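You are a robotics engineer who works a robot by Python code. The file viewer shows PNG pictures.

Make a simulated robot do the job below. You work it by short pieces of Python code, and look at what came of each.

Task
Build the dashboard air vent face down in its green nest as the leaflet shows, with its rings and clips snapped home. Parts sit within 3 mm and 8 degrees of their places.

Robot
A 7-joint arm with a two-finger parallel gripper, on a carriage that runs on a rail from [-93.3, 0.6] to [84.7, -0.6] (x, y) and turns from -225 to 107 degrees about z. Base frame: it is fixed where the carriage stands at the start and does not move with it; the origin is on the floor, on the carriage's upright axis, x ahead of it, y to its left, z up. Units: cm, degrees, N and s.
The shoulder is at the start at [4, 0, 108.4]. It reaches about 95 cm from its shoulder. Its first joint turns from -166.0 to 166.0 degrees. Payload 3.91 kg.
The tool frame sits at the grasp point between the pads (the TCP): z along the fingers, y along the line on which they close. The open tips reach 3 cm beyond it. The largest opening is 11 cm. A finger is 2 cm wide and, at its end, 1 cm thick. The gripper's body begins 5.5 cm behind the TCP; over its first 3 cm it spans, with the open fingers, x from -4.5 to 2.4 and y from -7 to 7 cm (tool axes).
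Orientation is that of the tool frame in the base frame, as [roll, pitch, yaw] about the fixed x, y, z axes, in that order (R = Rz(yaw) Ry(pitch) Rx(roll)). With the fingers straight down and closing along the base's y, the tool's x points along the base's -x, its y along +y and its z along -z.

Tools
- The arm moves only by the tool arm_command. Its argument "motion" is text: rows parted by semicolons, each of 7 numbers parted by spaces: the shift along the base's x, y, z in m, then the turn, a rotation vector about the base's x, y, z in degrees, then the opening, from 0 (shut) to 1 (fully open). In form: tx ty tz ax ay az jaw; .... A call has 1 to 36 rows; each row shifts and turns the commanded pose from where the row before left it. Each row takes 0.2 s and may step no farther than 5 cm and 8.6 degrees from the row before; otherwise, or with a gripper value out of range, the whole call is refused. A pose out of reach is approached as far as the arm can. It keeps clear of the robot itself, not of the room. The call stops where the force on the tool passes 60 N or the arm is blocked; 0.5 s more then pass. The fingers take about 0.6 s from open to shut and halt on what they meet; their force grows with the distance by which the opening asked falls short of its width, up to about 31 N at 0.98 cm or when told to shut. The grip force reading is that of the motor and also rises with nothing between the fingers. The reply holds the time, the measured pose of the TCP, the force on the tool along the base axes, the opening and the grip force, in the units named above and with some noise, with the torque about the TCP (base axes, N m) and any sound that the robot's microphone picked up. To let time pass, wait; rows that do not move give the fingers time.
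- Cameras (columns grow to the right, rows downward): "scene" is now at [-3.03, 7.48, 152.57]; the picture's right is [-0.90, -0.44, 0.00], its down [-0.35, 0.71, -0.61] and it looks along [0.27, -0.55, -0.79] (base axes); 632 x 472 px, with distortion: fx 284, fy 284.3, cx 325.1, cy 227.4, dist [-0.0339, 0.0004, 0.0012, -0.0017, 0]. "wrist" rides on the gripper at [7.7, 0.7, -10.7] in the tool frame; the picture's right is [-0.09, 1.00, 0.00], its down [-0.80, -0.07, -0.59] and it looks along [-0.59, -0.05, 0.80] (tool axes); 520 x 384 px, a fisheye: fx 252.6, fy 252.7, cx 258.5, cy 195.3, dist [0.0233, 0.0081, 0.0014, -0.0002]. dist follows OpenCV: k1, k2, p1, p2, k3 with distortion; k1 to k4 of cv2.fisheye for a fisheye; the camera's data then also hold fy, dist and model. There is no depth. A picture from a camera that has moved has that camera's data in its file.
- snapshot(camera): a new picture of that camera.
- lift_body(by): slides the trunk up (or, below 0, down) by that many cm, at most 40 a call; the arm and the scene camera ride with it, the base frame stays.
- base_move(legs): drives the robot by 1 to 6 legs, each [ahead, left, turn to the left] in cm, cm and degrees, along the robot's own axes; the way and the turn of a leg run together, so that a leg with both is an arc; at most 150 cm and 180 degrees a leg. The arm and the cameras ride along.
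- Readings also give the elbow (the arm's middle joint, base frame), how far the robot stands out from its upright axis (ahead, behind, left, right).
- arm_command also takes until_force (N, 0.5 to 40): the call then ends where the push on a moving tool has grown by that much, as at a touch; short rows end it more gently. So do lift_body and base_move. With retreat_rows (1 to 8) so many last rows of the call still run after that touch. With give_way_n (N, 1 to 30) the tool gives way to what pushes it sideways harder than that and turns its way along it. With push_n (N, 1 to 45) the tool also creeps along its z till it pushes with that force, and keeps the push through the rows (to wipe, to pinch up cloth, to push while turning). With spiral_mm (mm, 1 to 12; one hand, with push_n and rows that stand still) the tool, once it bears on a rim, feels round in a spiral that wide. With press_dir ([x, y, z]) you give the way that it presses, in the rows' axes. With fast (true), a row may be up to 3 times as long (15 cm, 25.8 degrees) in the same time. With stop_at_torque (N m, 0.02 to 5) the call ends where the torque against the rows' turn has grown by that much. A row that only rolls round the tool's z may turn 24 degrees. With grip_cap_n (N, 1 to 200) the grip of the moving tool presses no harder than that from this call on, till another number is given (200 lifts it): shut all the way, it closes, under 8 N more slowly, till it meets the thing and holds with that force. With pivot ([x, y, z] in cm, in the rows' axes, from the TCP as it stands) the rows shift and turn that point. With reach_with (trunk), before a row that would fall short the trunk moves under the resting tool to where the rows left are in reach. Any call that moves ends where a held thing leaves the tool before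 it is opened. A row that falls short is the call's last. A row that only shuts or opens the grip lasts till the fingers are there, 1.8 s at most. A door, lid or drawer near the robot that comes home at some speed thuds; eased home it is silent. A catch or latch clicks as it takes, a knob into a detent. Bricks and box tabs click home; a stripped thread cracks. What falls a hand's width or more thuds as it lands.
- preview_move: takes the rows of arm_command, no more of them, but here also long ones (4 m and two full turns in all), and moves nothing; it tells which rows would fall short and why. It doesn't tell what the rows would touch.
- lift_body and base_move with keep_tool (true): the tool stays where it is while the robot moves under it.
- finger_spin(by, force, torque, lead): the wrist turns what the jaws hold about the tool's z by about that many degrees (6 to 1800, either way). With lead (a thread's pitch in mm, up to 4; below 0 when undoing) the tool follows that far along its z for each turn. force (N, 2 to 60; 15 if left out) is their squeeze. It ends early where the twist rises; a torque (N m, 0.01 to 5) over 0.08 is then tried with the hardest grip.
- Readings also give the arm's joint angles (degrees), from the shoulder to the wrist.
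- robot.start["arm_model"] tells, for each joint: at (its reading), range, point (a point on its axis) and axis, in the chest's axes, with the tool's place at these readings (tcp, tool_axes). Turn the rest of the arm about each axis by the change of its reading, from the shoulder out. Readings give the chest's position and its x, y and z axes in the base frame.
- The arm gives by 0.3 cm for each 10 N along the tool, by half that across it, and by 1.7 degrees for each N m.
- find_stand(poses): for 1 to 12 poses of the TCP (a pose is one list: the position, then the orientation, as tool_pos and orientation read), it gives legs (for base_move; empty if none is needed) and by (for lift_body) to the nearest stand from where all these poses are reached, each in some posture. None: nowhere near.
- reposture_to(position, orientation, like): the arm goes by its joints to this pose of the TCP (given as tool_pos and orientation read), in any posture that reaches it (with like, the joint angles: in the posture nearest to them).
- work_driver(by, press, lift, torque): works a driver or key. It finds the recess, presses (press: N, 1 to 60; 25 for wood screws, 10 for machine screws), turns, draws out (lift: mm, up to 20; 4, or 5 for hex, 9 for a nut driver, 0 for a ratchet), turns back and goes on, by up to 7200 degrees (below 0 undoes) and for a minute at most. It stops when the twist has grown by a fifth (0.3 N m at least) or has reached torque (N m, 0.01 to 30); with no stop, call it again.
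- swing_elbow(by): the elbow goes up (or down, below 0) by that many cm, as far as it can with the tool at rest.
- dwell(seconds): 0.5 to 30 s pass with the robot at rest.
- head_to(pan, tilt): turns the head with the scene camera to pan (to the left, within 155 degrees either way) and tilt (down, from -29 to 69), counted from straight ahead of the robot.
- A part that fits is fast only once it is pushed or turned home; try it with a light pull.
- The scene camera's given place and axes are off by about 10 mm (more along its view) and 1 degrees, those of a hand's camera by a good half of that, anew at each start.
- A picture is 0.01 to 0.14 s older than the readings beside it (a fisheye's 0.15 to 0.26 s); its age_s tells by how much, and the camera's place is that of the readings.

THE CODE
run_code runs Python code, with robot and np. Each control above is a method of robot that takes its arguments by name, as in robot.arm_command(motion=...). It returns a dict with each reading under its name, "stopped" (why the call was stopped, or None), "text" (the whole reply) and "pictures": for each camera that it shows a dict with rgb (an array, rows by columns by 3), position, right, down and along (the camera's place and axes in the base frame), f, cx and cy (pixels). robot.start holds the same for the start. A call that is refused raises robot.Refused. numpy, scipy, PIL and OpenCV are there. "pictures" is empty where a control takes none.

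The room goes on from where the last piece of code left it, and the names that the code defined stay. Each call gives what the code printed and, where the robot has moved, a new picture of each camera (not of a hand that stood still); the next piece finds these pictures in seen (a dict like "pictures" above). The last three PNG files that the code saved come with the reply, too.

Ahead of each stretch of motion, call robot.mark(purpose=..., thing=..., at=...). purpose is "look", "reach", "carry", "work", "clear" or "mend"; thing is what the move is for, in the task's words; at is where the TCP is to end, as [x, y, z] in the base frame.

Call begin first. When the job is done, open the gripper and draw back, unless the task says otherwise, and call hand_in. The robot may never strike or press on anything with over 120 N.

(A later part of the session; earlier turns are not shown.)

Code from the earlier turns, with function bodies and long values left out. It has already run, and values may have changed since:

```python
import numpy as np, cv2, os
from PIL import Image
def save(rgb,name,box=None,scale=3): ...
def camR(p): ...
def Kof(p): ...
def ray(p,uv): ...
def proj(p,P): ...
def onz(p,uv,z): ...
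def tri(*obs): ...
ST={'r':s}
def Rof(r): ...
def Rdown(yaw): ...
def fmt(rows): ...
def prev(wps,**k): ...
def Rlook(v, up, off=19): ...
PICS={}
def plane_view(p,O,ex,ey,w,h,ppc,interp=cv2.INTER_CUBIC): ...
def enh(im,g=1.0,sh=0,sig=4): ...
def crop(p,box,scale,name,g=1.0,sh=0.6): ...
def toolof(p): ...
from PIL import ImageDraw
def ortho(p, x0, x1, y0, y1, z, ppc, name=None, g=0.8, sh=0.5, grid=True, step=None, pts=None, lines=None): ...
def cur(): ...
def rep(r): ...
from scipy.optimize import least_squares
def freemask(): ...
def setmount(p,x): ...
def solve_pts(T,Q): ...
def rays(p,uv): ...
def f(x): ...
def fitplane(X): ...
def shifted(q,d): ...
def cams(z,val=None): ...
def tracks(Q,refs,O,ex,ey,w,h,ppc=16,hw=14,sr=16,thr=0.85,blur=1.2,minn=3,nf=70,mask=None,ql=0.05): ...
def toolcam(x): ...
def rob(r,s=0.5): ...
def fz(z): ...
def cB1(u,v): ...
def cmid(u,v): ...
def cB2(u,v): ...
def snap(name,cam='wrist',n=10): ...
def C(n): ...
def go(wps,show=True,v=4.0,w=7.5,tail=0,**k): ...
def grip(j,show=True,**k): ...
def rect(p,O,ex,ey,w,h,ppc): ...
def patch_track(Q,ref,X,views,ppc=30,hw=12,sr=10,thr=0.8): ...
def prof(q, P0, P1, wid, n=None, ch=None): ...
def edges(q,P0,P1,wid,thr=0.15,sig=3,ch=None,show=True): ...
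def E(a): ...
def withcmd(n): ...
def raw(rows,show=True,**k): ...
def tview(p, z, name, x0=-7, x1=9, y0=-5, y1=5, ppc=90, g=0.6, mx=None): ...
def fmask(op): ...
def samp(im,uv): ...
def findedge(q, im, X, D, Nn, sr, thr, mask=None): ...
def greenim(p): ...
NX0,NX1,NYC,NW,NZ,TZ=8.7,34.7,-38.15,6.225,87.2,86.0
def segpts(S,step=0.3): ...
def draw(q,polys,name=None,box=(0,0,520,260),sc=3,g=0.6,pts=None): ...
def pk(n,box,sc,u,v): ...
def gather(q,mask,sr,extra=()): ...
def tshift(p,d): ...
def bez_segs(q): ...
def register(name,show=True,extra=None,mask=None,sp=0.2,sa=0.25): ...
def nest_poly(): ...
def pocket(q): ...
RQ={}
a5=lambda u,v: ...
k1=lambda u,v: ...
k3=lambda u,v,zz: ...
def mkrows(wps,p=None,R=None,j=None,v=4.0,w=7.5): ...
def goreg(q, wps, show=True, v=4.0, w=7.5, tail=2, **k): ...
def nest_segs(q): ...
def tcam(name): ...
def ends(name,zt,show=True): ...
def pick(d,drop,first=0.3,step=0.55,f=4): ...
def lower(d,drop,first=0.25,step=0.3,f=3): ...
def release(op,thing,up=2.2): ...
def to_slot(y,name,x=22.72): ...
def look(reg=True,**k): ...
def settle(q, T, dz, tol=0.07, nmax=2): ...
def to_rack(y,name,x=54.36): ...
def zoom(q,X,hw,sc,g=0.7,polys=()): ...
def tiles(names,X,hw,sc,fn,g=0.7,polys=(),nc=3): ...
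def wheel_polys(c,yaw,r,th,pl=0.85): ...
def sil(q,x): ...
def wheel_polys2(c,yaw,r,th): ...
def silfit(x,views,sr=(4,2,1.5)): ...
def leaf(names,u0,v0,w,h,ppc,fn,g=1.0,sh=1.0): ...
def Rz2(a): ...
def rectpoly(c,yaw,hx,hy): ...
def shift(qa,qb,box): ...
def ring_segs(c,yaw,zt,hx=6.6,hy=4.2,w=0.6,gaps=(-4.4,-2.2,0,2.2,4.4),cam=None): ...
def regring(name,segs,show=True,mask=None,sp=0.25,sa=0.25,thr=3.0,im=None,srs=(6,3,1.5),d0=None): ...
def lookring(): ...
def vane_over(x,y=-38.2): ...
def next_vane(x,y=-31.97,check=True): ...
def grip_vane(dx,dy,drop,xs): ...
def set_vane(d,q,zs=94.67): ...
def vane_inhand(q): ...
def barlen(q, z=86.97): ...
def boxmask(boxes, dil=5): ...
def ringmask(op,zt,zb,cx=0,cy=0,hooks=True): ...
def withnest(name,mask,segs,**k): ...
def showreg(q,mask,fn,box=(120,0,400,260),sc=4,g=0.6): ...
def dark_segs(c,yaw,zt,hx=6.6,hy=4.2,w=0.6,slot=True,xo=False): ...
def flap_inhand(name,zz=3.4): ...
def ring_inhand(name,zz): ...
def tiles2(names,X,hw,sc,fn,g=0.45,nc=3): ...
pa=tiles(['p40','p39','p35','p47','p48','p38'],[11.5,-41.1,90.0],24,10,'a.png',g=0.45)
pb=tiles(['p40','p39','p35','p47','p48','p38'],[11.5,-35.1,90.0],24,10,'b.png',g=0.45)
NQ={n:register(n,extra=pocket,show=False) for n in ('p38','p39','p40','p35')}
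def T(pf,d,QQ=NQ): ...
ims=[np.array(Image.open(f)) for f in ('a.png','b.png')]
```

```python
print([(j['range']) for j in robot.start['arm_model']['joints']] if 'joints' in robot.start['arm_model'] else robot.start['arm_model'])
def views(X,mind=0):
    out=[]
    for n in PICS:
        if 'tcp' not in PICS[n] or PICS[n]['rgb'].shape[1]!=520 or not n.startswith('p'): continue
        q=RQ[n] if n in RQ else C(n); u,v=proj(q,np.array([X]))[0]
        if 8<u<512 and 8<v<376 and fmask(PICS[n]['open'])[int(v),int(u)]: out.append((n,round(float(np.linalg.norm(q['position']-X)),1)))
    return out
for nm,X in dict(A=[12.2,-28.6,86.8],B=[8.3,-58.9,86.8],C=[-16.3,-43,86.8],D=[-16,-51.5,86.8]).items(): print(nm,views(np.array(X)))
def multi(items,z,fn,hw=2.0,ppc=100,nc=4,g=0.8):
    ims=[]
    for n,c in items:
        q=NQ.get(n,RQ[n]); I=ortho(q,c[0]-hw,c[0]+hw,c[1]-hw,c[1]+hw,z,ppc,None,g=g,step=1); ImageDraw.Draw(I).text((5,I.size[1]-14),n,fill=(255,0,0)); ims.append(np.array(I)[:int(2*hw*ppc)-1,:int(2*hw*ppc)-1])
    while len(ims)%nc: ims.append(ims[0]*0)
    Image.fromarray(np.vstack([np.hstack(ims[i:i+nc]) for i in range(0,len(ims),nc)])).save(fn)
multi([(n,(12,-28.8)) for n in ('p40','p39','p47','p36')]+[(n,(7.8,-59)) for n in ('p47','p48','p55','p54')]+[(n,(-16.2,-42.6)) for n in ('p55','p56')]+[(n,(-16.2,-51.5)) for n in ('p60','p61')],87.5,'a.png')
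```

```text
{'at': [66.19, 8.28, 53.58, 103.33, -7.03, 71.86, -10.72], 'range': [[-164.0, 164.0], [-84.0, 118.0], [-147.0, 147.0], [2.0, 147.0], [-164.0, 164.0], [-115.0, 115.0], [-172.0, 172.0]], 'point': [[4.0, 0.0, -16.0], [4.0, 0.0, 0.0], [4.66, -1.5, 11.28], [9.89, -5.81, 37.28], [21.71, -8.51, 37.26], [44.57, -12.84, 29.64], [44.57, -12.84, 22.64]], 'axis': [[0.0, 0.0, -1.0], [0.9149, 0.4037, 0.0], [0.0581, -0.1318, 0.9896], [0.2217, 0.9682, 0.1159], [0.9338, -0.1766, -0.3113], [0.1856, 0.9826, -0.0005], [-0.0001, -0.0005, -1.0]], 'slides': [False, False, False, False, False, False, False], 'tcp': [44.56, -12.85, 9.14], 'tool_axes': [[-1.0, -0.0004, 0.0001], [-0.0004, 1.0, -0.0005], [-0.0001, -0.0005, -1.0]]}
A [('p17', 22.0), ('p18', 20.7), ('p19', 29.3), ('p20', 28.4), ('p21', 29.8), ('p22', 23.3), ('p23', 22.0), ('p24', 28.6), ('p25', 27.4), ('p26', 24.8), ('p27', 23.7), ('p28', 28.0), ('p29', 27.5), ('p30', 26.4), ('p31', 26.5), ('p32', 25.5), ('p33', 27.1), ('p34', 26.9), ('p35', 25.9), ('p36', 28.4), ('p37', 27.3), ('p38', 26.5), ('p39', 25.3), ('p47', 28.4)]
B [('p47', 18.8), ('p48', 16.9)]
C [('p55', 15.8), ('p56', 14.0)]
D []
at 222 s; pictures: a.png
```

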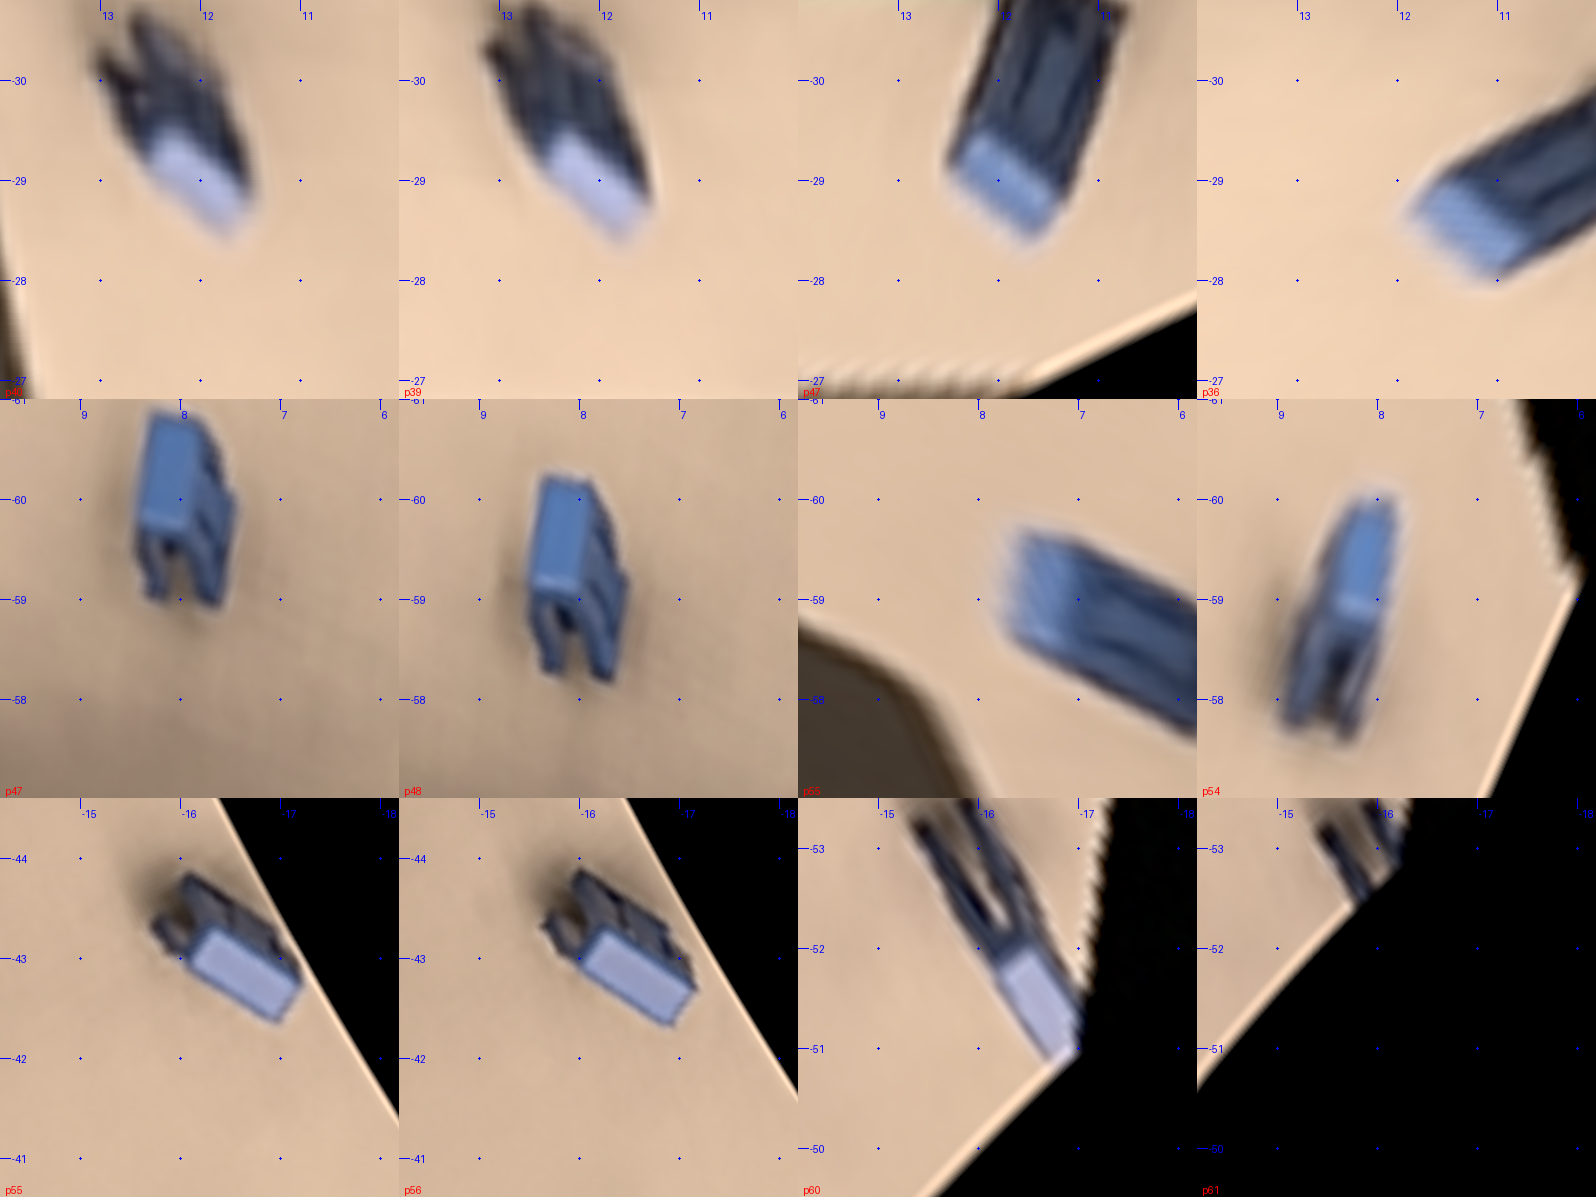

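```python
r=raw([[0,0,-0.14]]*2,until_force=6)
release(9.6,'top ring',up=2.3)
t,R=cur()
CA=np.array([11.8,-28.85]); AY=-42
go([(t+[0,0,2.3],None,None,2.3)],show=False)
robot.mark(purpose='reach',thing='clip',at=[CA[0],CA[1],90.0])
go([([14,-30.3,100.6],Rdown(-25),1.7/11,3.0),([CA[0],CA[1],96.0],Rdown(AY),None),([CA[0],CA[1],93.0],None,None),([CA[0],CA[1],91.2],None,None,0.65)],tail=2)
q=look(reg=False); zz=q['tcp'][2]-87.4
qt=tview(PICS[q['name']],zz,'a.png',x0=-3,x1=4,y0=-2.5,y1=2.5,ppc=200,g=0.8); print(zz,ST['r']['joint angles'])
```

```text
t 223.1 TCP [ 22.58 -38.04  98.59] tilt/yaw [-0.11 -0.01  0.12] F [-0.6, 0.1, -3.7] T [0.0, 0.03, 0.01] open 8.28 grip 30.8 | stopped: None
t 226.9 TCP [ 12.03 -28.84  91.33] tilt/yaw [  0.09  -0.13 -42.1 ] F [0.1, -0.5, -0.1] T [0.01, -0.02, 0.02] open 1.67 grip 0.0 | stopped: None
   > mean force: [0.22, -0.13, -0.22]
3.926670257433983 [57.3, 26.7, 15.0, 124.0, -13.0, 30.6, 9.5]
at 227 s; pictures: scene, wrist, a.png
```

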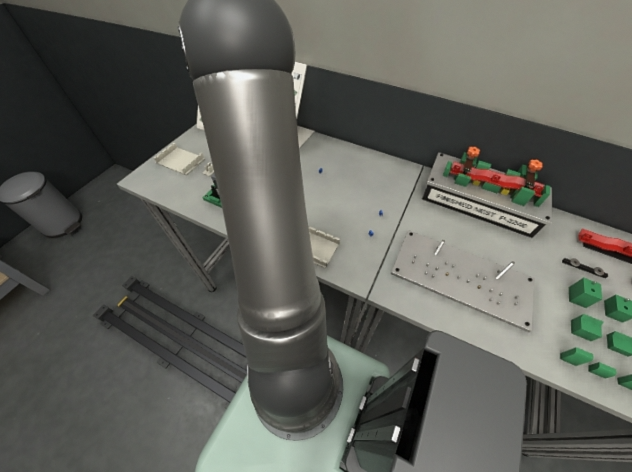

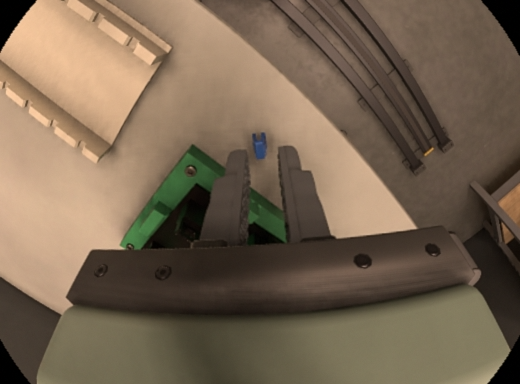

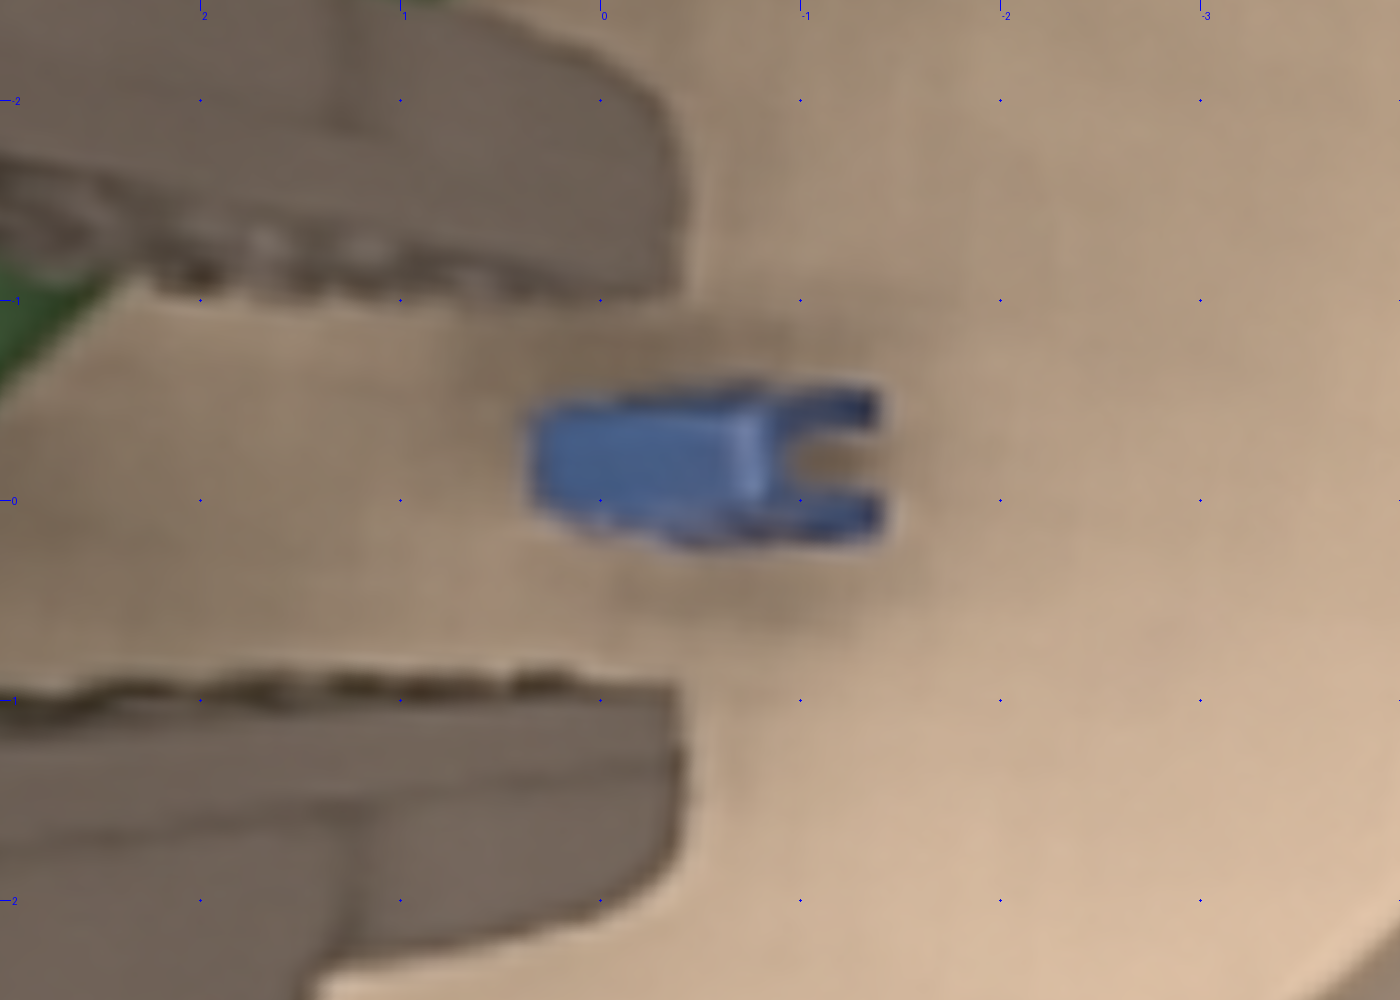

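```python
qn=q['name']
a=register(qn,extra=pocket); a['name']=qn; RQ[qn]=a
showreg(a,fmask(1.67),'a.png',box=(100,120,320,270),sc=6)
NQ[qn]=a
multi([(n,(12,-28.8)) for n in ('p40','p39','p47',qn)],87.5,'b.png')
```

```text
p67 n 39 d [ 0.17  0.1  -0.04  0.03  0.03 -0.04] rms 0.12 sd [0.04 0.1  0.18 0.25 0.23 0.14] TCP [ 12.2  -28.73  91.29]
at 227 s; pictures: a.png, b.png
```

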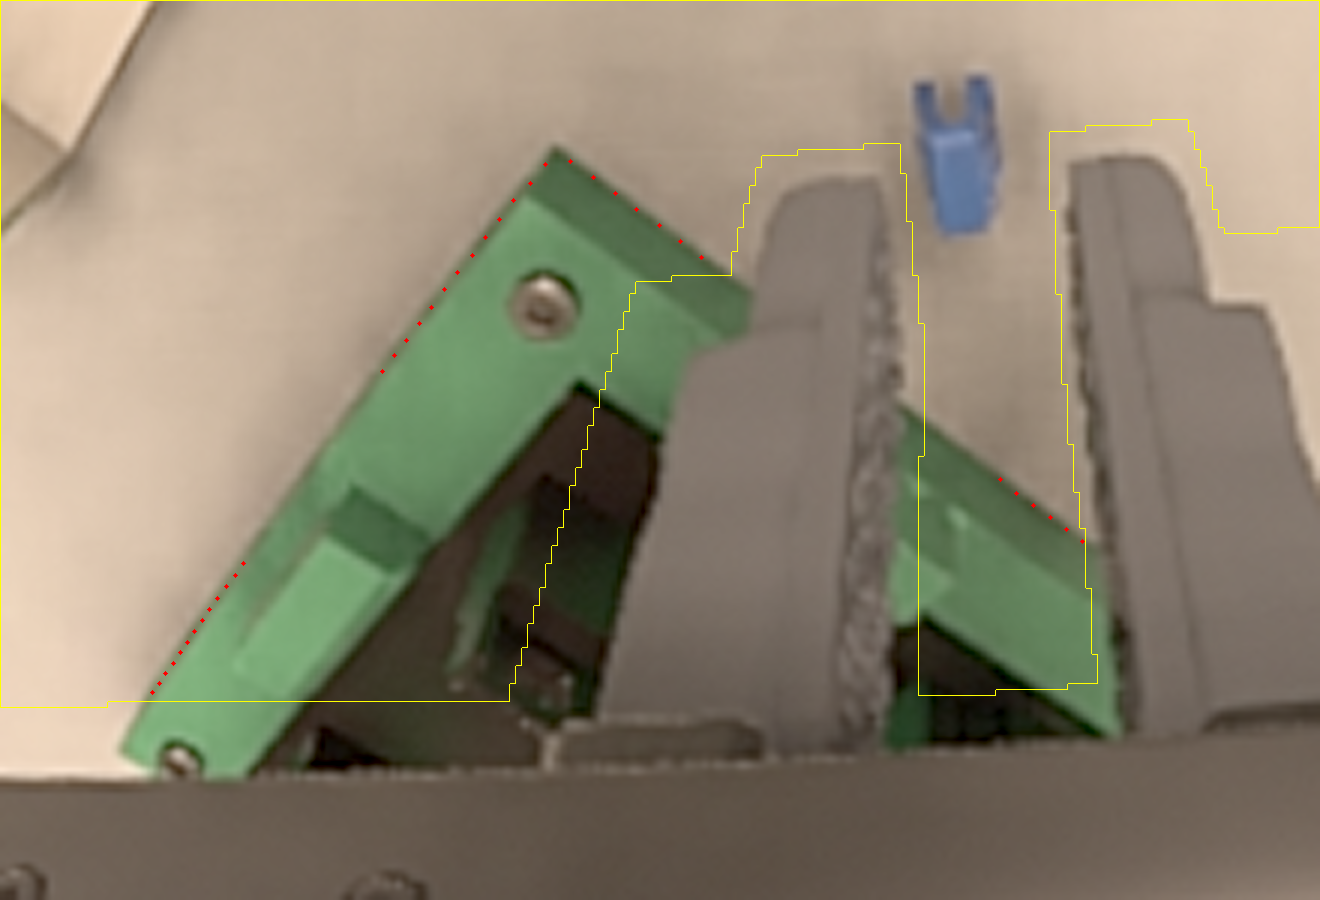

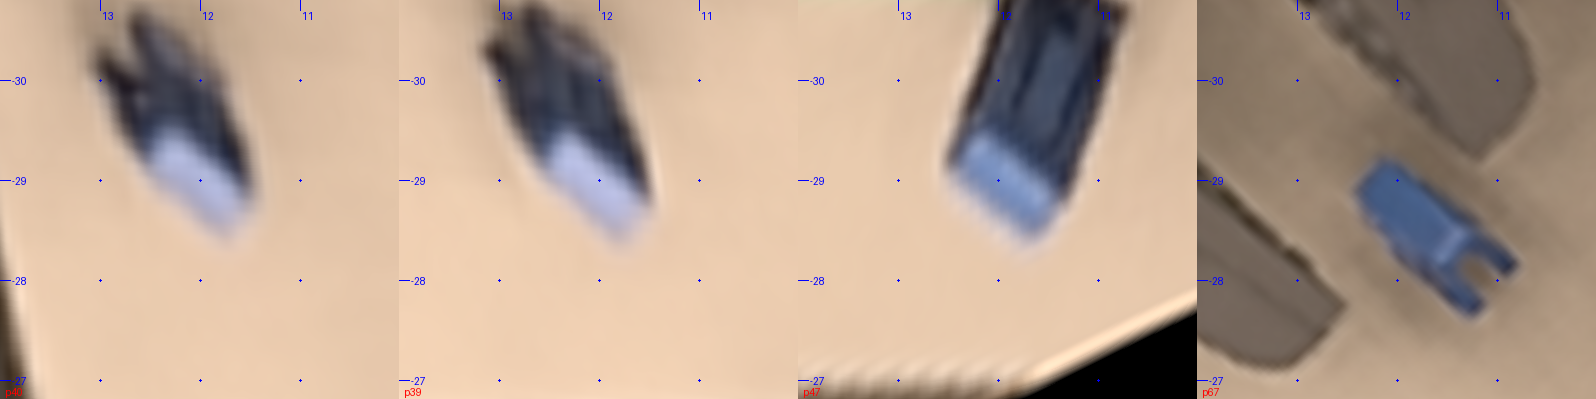

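```python
print(NX0,NX1,NYC,NW,NZ,TZ)
ps=tiles(['p40','p39','p35','p47','p48',qn],[9.5,-32.7,87.2],16,14,'a.png',g=0.8)
pf=tiles(['p40','p39','p35','p47','p48',qn],[9.5,-43.6,87.2],16,14,'b.png',g=0.8)
```

```text
8.7 34.7 -38.15 6.225 87.2 86.0
at 227 s; pictures: a.png, b.png
```

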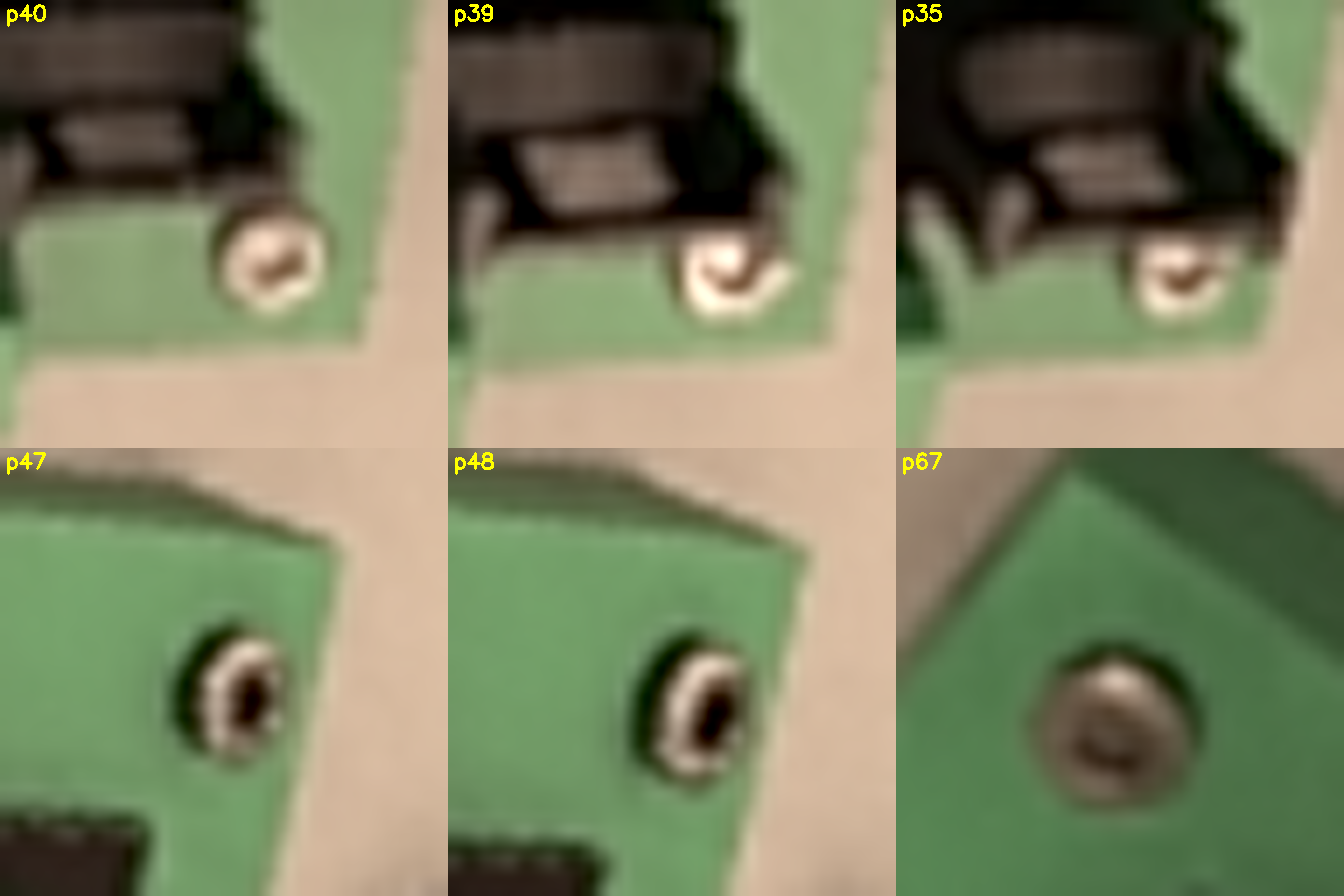

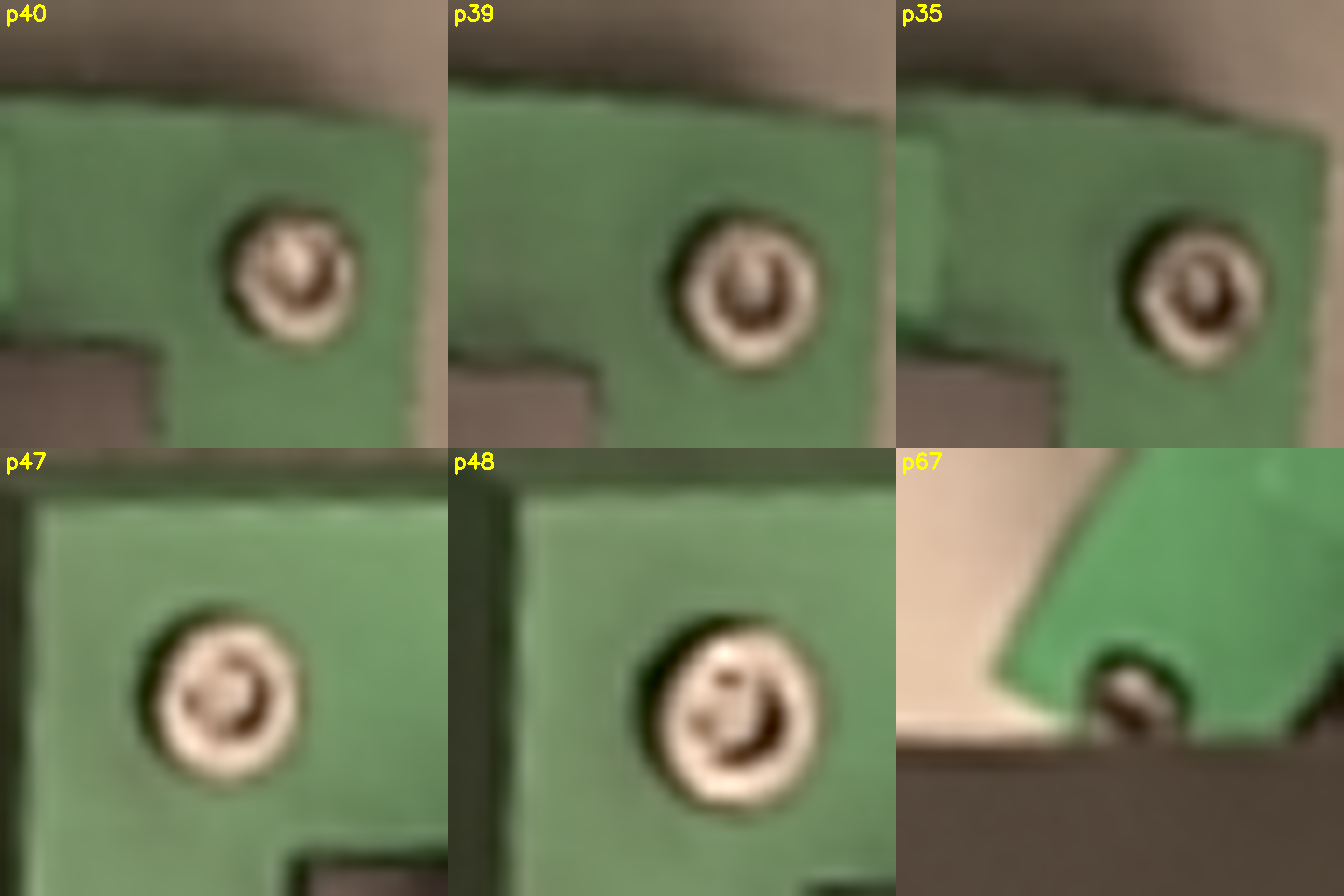

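```python
Sn,e=T(ps,dict(p40=(273,262),p39=(733,272),p35=(1180,277),p47=(243,698),p48=(706,713))); print(Sn,e)
Sf,e=T(pf,dict(p40=(295,277),p39=(750,293),p35=(1200,294),p47=(226,698),p48=(738,716))); print(Sf,e)
P3=np.array([[8.7,-31.925,87.2],[8.7,-44.375,87.2],Sn,Sf]); U=np.array([ps(qn,1073,470)[1],pf(qn,997,682)[1],ps(qn,1113,735)[1],pf(qn,1137,708)[1]])
p=PICS[qn]; X,uv,n=gather(RQ[qn],fmask(1.67),1.5)
def f(d):
    qq=tshift(p,d); return np.concatenate([(proj(qq,P3)-U).ravel()/0.35,np.sum((proj(qq,X)-uv)*n,1)/0.8,d[:3]/0.2,d[3:]/0.25])
so=least_squares(f,np.zeros(6)); print(so.x,np.sqrt(np.diag(np.linalg.inv(so.jac.T@so.jac))),so.fun[:8]*0.35); qq=tshift(p,so.x); print(qq['tcp']); NQ[qn]=qq
def bluetop(q,c,z=87.5,hw=1.5,ppc=60):
    im=plane_view(q,[c[0]+hw,c[1]-hw,z],[-1,0,0],[0,1,0],2*hw,2*hw,ppc); b=im[...,2]; m=(im[...,2]-im[...,0]>0); hi=np.percentile(b[m],90); m&=b>0.78*hi
    P=np.argwhere(m).mean(0); return np.array([c[0]+hw-(P[1])/ppc,c[1]-hw+P[0]/ppc,z])
obs=[]
for n_ in ('p40','p39','p38','p47'):
    Xc=bluetop(NQ[n_],(12,-29)); obs.append((NQ[n_],proj(NQ[n_],Xc[None])[0])); print(n_,Xc)
uvc=proj(tcam(qn),np.array([[-0.215,-0.22,-3.93]]))[0]
print(tri(*obs,(qq,uvc),(qq,uvc)))
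```

```text
[  9.54 -32.77  87.43] [array([-0.1,  0.3]), array([ 0. , -0.2]), array([-0.1, -0.4]), array([0.3, 0. ]), array([ 0., -0.])]
[  9.55 -43.52  87.36] [array([-0.2, -0.6]), array([-0.2, -0.8]), array([-0.3, -0.5]), array([ 3. , -0.1]), array([-1.1, -0.5])]
[ 0.22  0.1  -0.08 -0.05  0.14 -0.21] [0.03 0.04 0.09 0.21 0.22 0.09] [ 0.47  0.64 -0.16  0.11  0.18 -0.48  0.02 -0.09]
[ 12.25 -28.74  91.25]
p40 [ 12.04 -28.99  87.5 ]
p39 [ 12.07 -28.95  87.5 ]
p38 [ 12.04 -28.95  87.5 ]
p47 [ 11.93 -28.91  87.5 ]
(array([ 11.97, -28.77,  87.31]), [array([0. , 0.4]), array([ 0.2, -0. ]), array([0.1, 0.1]), array([-0.6, -0.4]), array([0.3, 0.3]), array([0.3, 0.3])])
at 227 s; pictures: none, as the robot has not moved
```

```python
r=pick([-0.32,0.06,0.5],1.27,step=0.4,f=3)
q=look(reg=False)
qt=tview(PICS[q['name']],2.55,'a.png',x0=-3,x1=4,y0=-2.5,y1=2.5,ppc=200,g=0.8)
```

```text
t 228.1 TCP [ 11.7  -28.69  90.  ] tilt/yaw [  0.17  -0.22 -41.47] F [0.3, -0.4, 0.5] T [-0.02, -0.01, 0.02] open 1.67 grip 0.1 | stopped: None
t 228.7 TCP [ 11.68 -28.7   90.  ] tilt/yaw [  0.17  -0.23 -41.47] F [0.2, 0.2, -0.4] T [-0.01, -0.02, 0.01] open 0.73 grip 31.1 | stopped: None
   > mean force: [-0.06, 0.27, -0.24]
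at 229 s; pictures: scene, wrist, a.png
```

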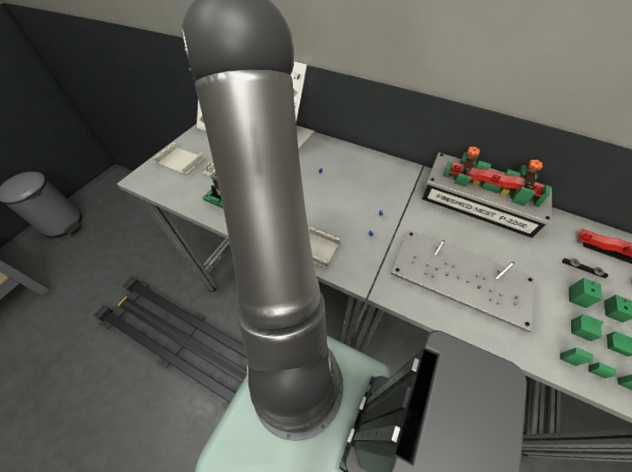

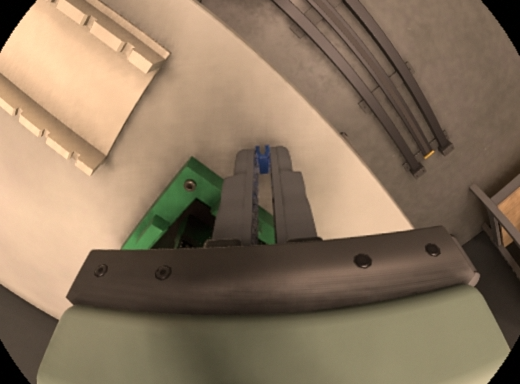

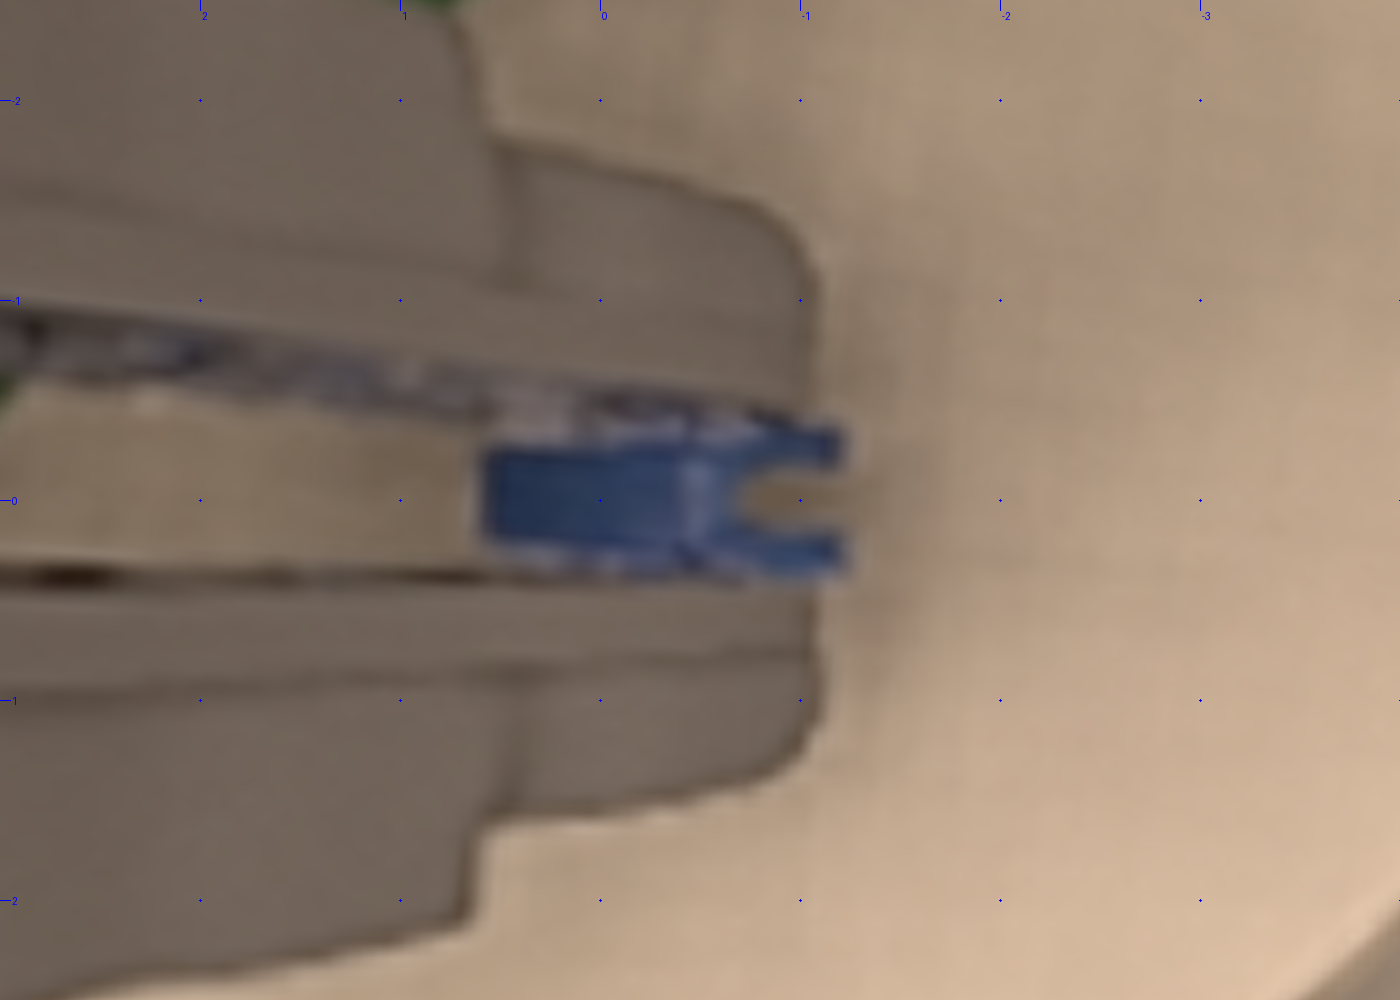

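```python
TW={'nr':np.array([11.69,-35.2]),'fr':np.array([11.69,-41.27]),'nl':np.array([31.7,-35.2]),'fl':np.array([31.7,-41.27])}
def tower_polys(c,yaw=0):
    P=[]; M=Rz2(yaw); o=np.array([c[0],c[1],0])
    def R_(x0,x1,y0,y1,z): return np.array([[x0,y0,z],[x1,y0,z],[x1,y1,z],[x0,y1,z],[x0,y0,z]])@M.T+o
    return [R_(-0.92,0.92,-0.6,0.6,89.33),R_(-0.92,-0.73,-0.33,0.33,90.36),R_(0.73,0.92,-0.33,0.33,90.36),R_(-0.73,0.73,-0.11,0.11,90.36)]
robot.mark(purpose='carry',thing='clip',at=[11.6,-35.2,93.4])
t,R=cur()
go([(t+[0,0,2.0],None,None,2.0),([11.5,-30.5,96.0],Rdown(-25),None),([11.45,-35.1,96.6],Rdown(0),None,2.5),([11.45,-35.1,95.2],None,None,0.6)],tail=2)
q=look(extra=None); qn=q['name']
qt=tview(PICS[qn],q['tcp'][2]-90.36,'a.png',x0=-3,x1=5,y0=-8,y1=2.5,ppc=120,g=0.45)
Image.open('a.png').rotate(90,expand=True).save('a.png')
showreg(q,fmask(0.73),'b.png',box=(130,60,350,230),sc=6,g=0.45)
```

```text
t 231.4 TCP [ 11.44 -35.05  95.18] tilt/yaw [-0.23 -0.06 -0.22] F [0.1, 0.1, -0.6] T [0.01, 0.01, 0.02] open 0.74 grip 31.7 | stopped: None
   > mean force: [0.39, 0.21, -0.04]
p69 n 54 d [ 0.09 -0.19  0.14 -0.02 -0.02 -0.22] rms 0.19 sd [0.04 0.04 0.05 0.24 0.23 0.14] TCP [ 11.53 -35.24  95.33]
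at 231 s; pictures: scene, wrist, a.png, b.png
```

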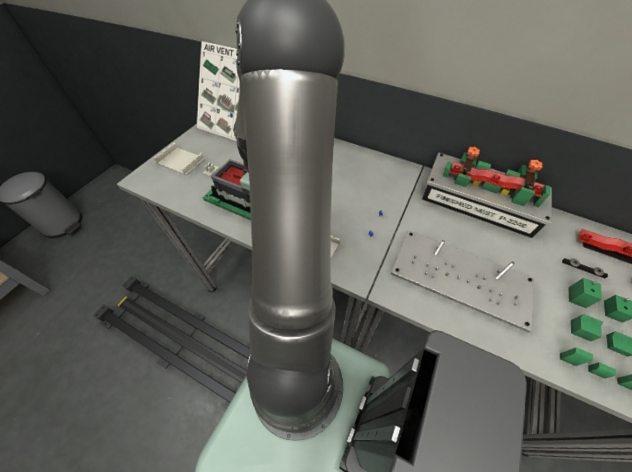

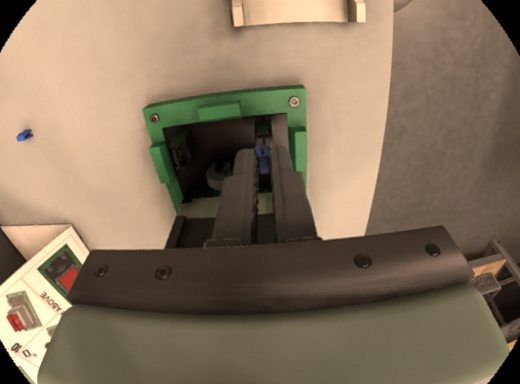

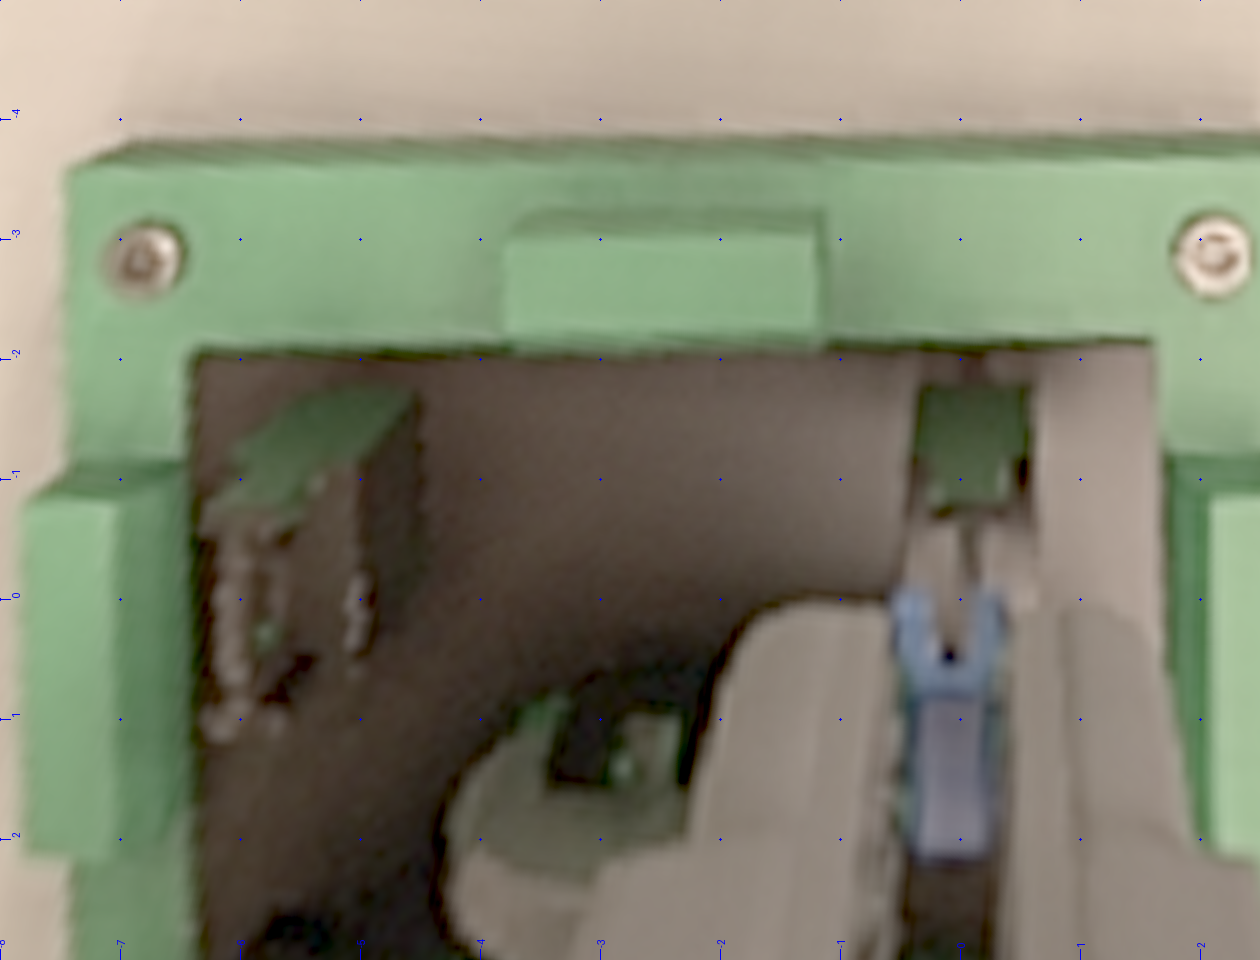

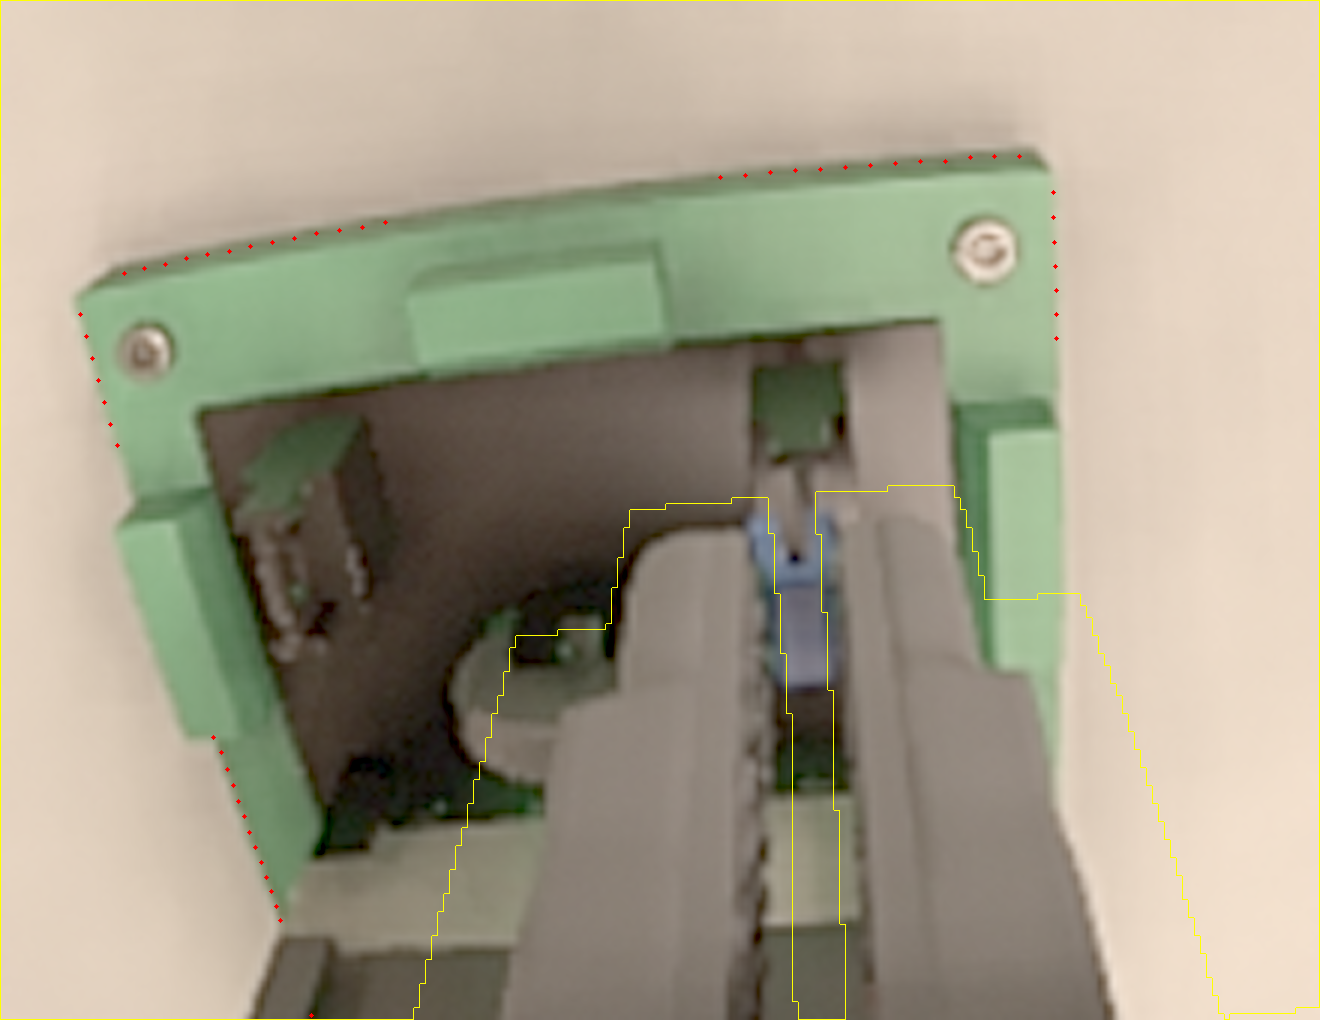

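```python
def clip_polys(cx,cy,zt=2.55,h=1.5):
    def R_(x0,x1,y0,y1,z): return np.array([[x0,y0,-z],[x1,y0,-z],[x1,y1,-z],[x0,y1,-z],[x0,y0,-z]])+[cx,cy,0]
    return [R_(-0.56,0.56,-0.26,0.26,zt),R_(-0.56,0.56,-0.41,-0.2,zt+h),R_(-0.56,0.56,0.2,0.41,zt+h)]
def closeup(q,towers,clip,fn,box=(160,105,300,195),sc=10,g=0.45):
    x0,y0,x1,y1=box; im=enh(cv2.resize(q['fl'][y0:y1,x0:x1],None,fx=sc,fy=sc,interpolation=cv2.INTER_CUBIC),g,0.5,sc).copy(); im0=im.copy()
    def dr(qq,P,col): cv2.polylines(im,[np.round((proj(qq,P)-[x0,y0]+0.5)*sc).astype(np.int32)],False,col,1)
    for c in towers:
        for P in tower_polys(c): dr(q,P,(255,0,0))
    if clip is not None:
        for P in clip_polys(*clip): dr(tcam(q['name']),P,(255,255,0))
    Image.fromarray(np.vstack([im0,im])).save(fn)
closeup(q,[TW['nr'],TW['fr']],(0.04,-0.05),'a.png',box=(160,110,300,180))
qt=tcam(qn); zz=q['tcp'][2]-90.36
edges(qt,[-0.35,-0.8,-zz],[-0.35,0.8,-zz],[0.12,0,0],thr=0.2,sig=2); edges(qt,[-0.95,-0.8,-zz],[-0.95,0.8,-zz],[0.08,0,0],thr=0.2,sig=2); edges(qt,[-1.3,0.25,-zz],[-0.2,0.25,-zz],[0,0.06,0],thr=0.2,sig=2)
def clip_inhand(n):
    qt=tcam(n); ch=[-1,0,1]
    edges(qt,[-0.35,-0.7,-4.05],[-0.35,0.7,-4.05],[0.1,0,0],thr=0.3,sig=2,ch=ch); edges(qt,[-1.1,-0.35,-4.05],[0,-0.35,-4.05],[0,0.04,0],thr=0.4,sig=2,ch=ch); edges(qt,[-1,-0.03,-2.55],[1,-0.03,-2.55],[0,0.1,0],thr=0.3,sig=2,ch=[0,0,1])
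clip_inhand('p68'); clip_inhand(qn)
```

```text
[(-0.44, 2.4), (-0.02, -2.8), (0.18, 3.2), (0.68, 1.6)]
[(-0.46, -2.9), (0.31, 1.4), (0.4, -2.3), (0.63, 5.6)]
[(-0.82, -0.8), (-0.63, 2.0), (-0.57, 1.7), (-0.24, 0.4)]
[(-0.46, 2.8), (-0.22, -2.9), (0.15, 3.1), (0.4, -3.5)]
[(-0.54, 2.5), (-0.49, 2.6)]
[(-0.74, 1.3), (-0.67, 1.4), (-0.61, 1.4), (-0.42, -1.7), (0.46, -0.8), (0.6, 2.5), (0.7, -1.0)]
[(-0.47, 2.6), (-0.22, -2.6), (0.1, 1.9), (0.35, -2.2), (0.39, -2.2)]
[(-0.54, 2.3), (-0.49, 2.4)]
[(-0.7, 2.9), (-0.54, -2.3), (0.6, -3.7)]
at 231 s; pictures: a.png
```

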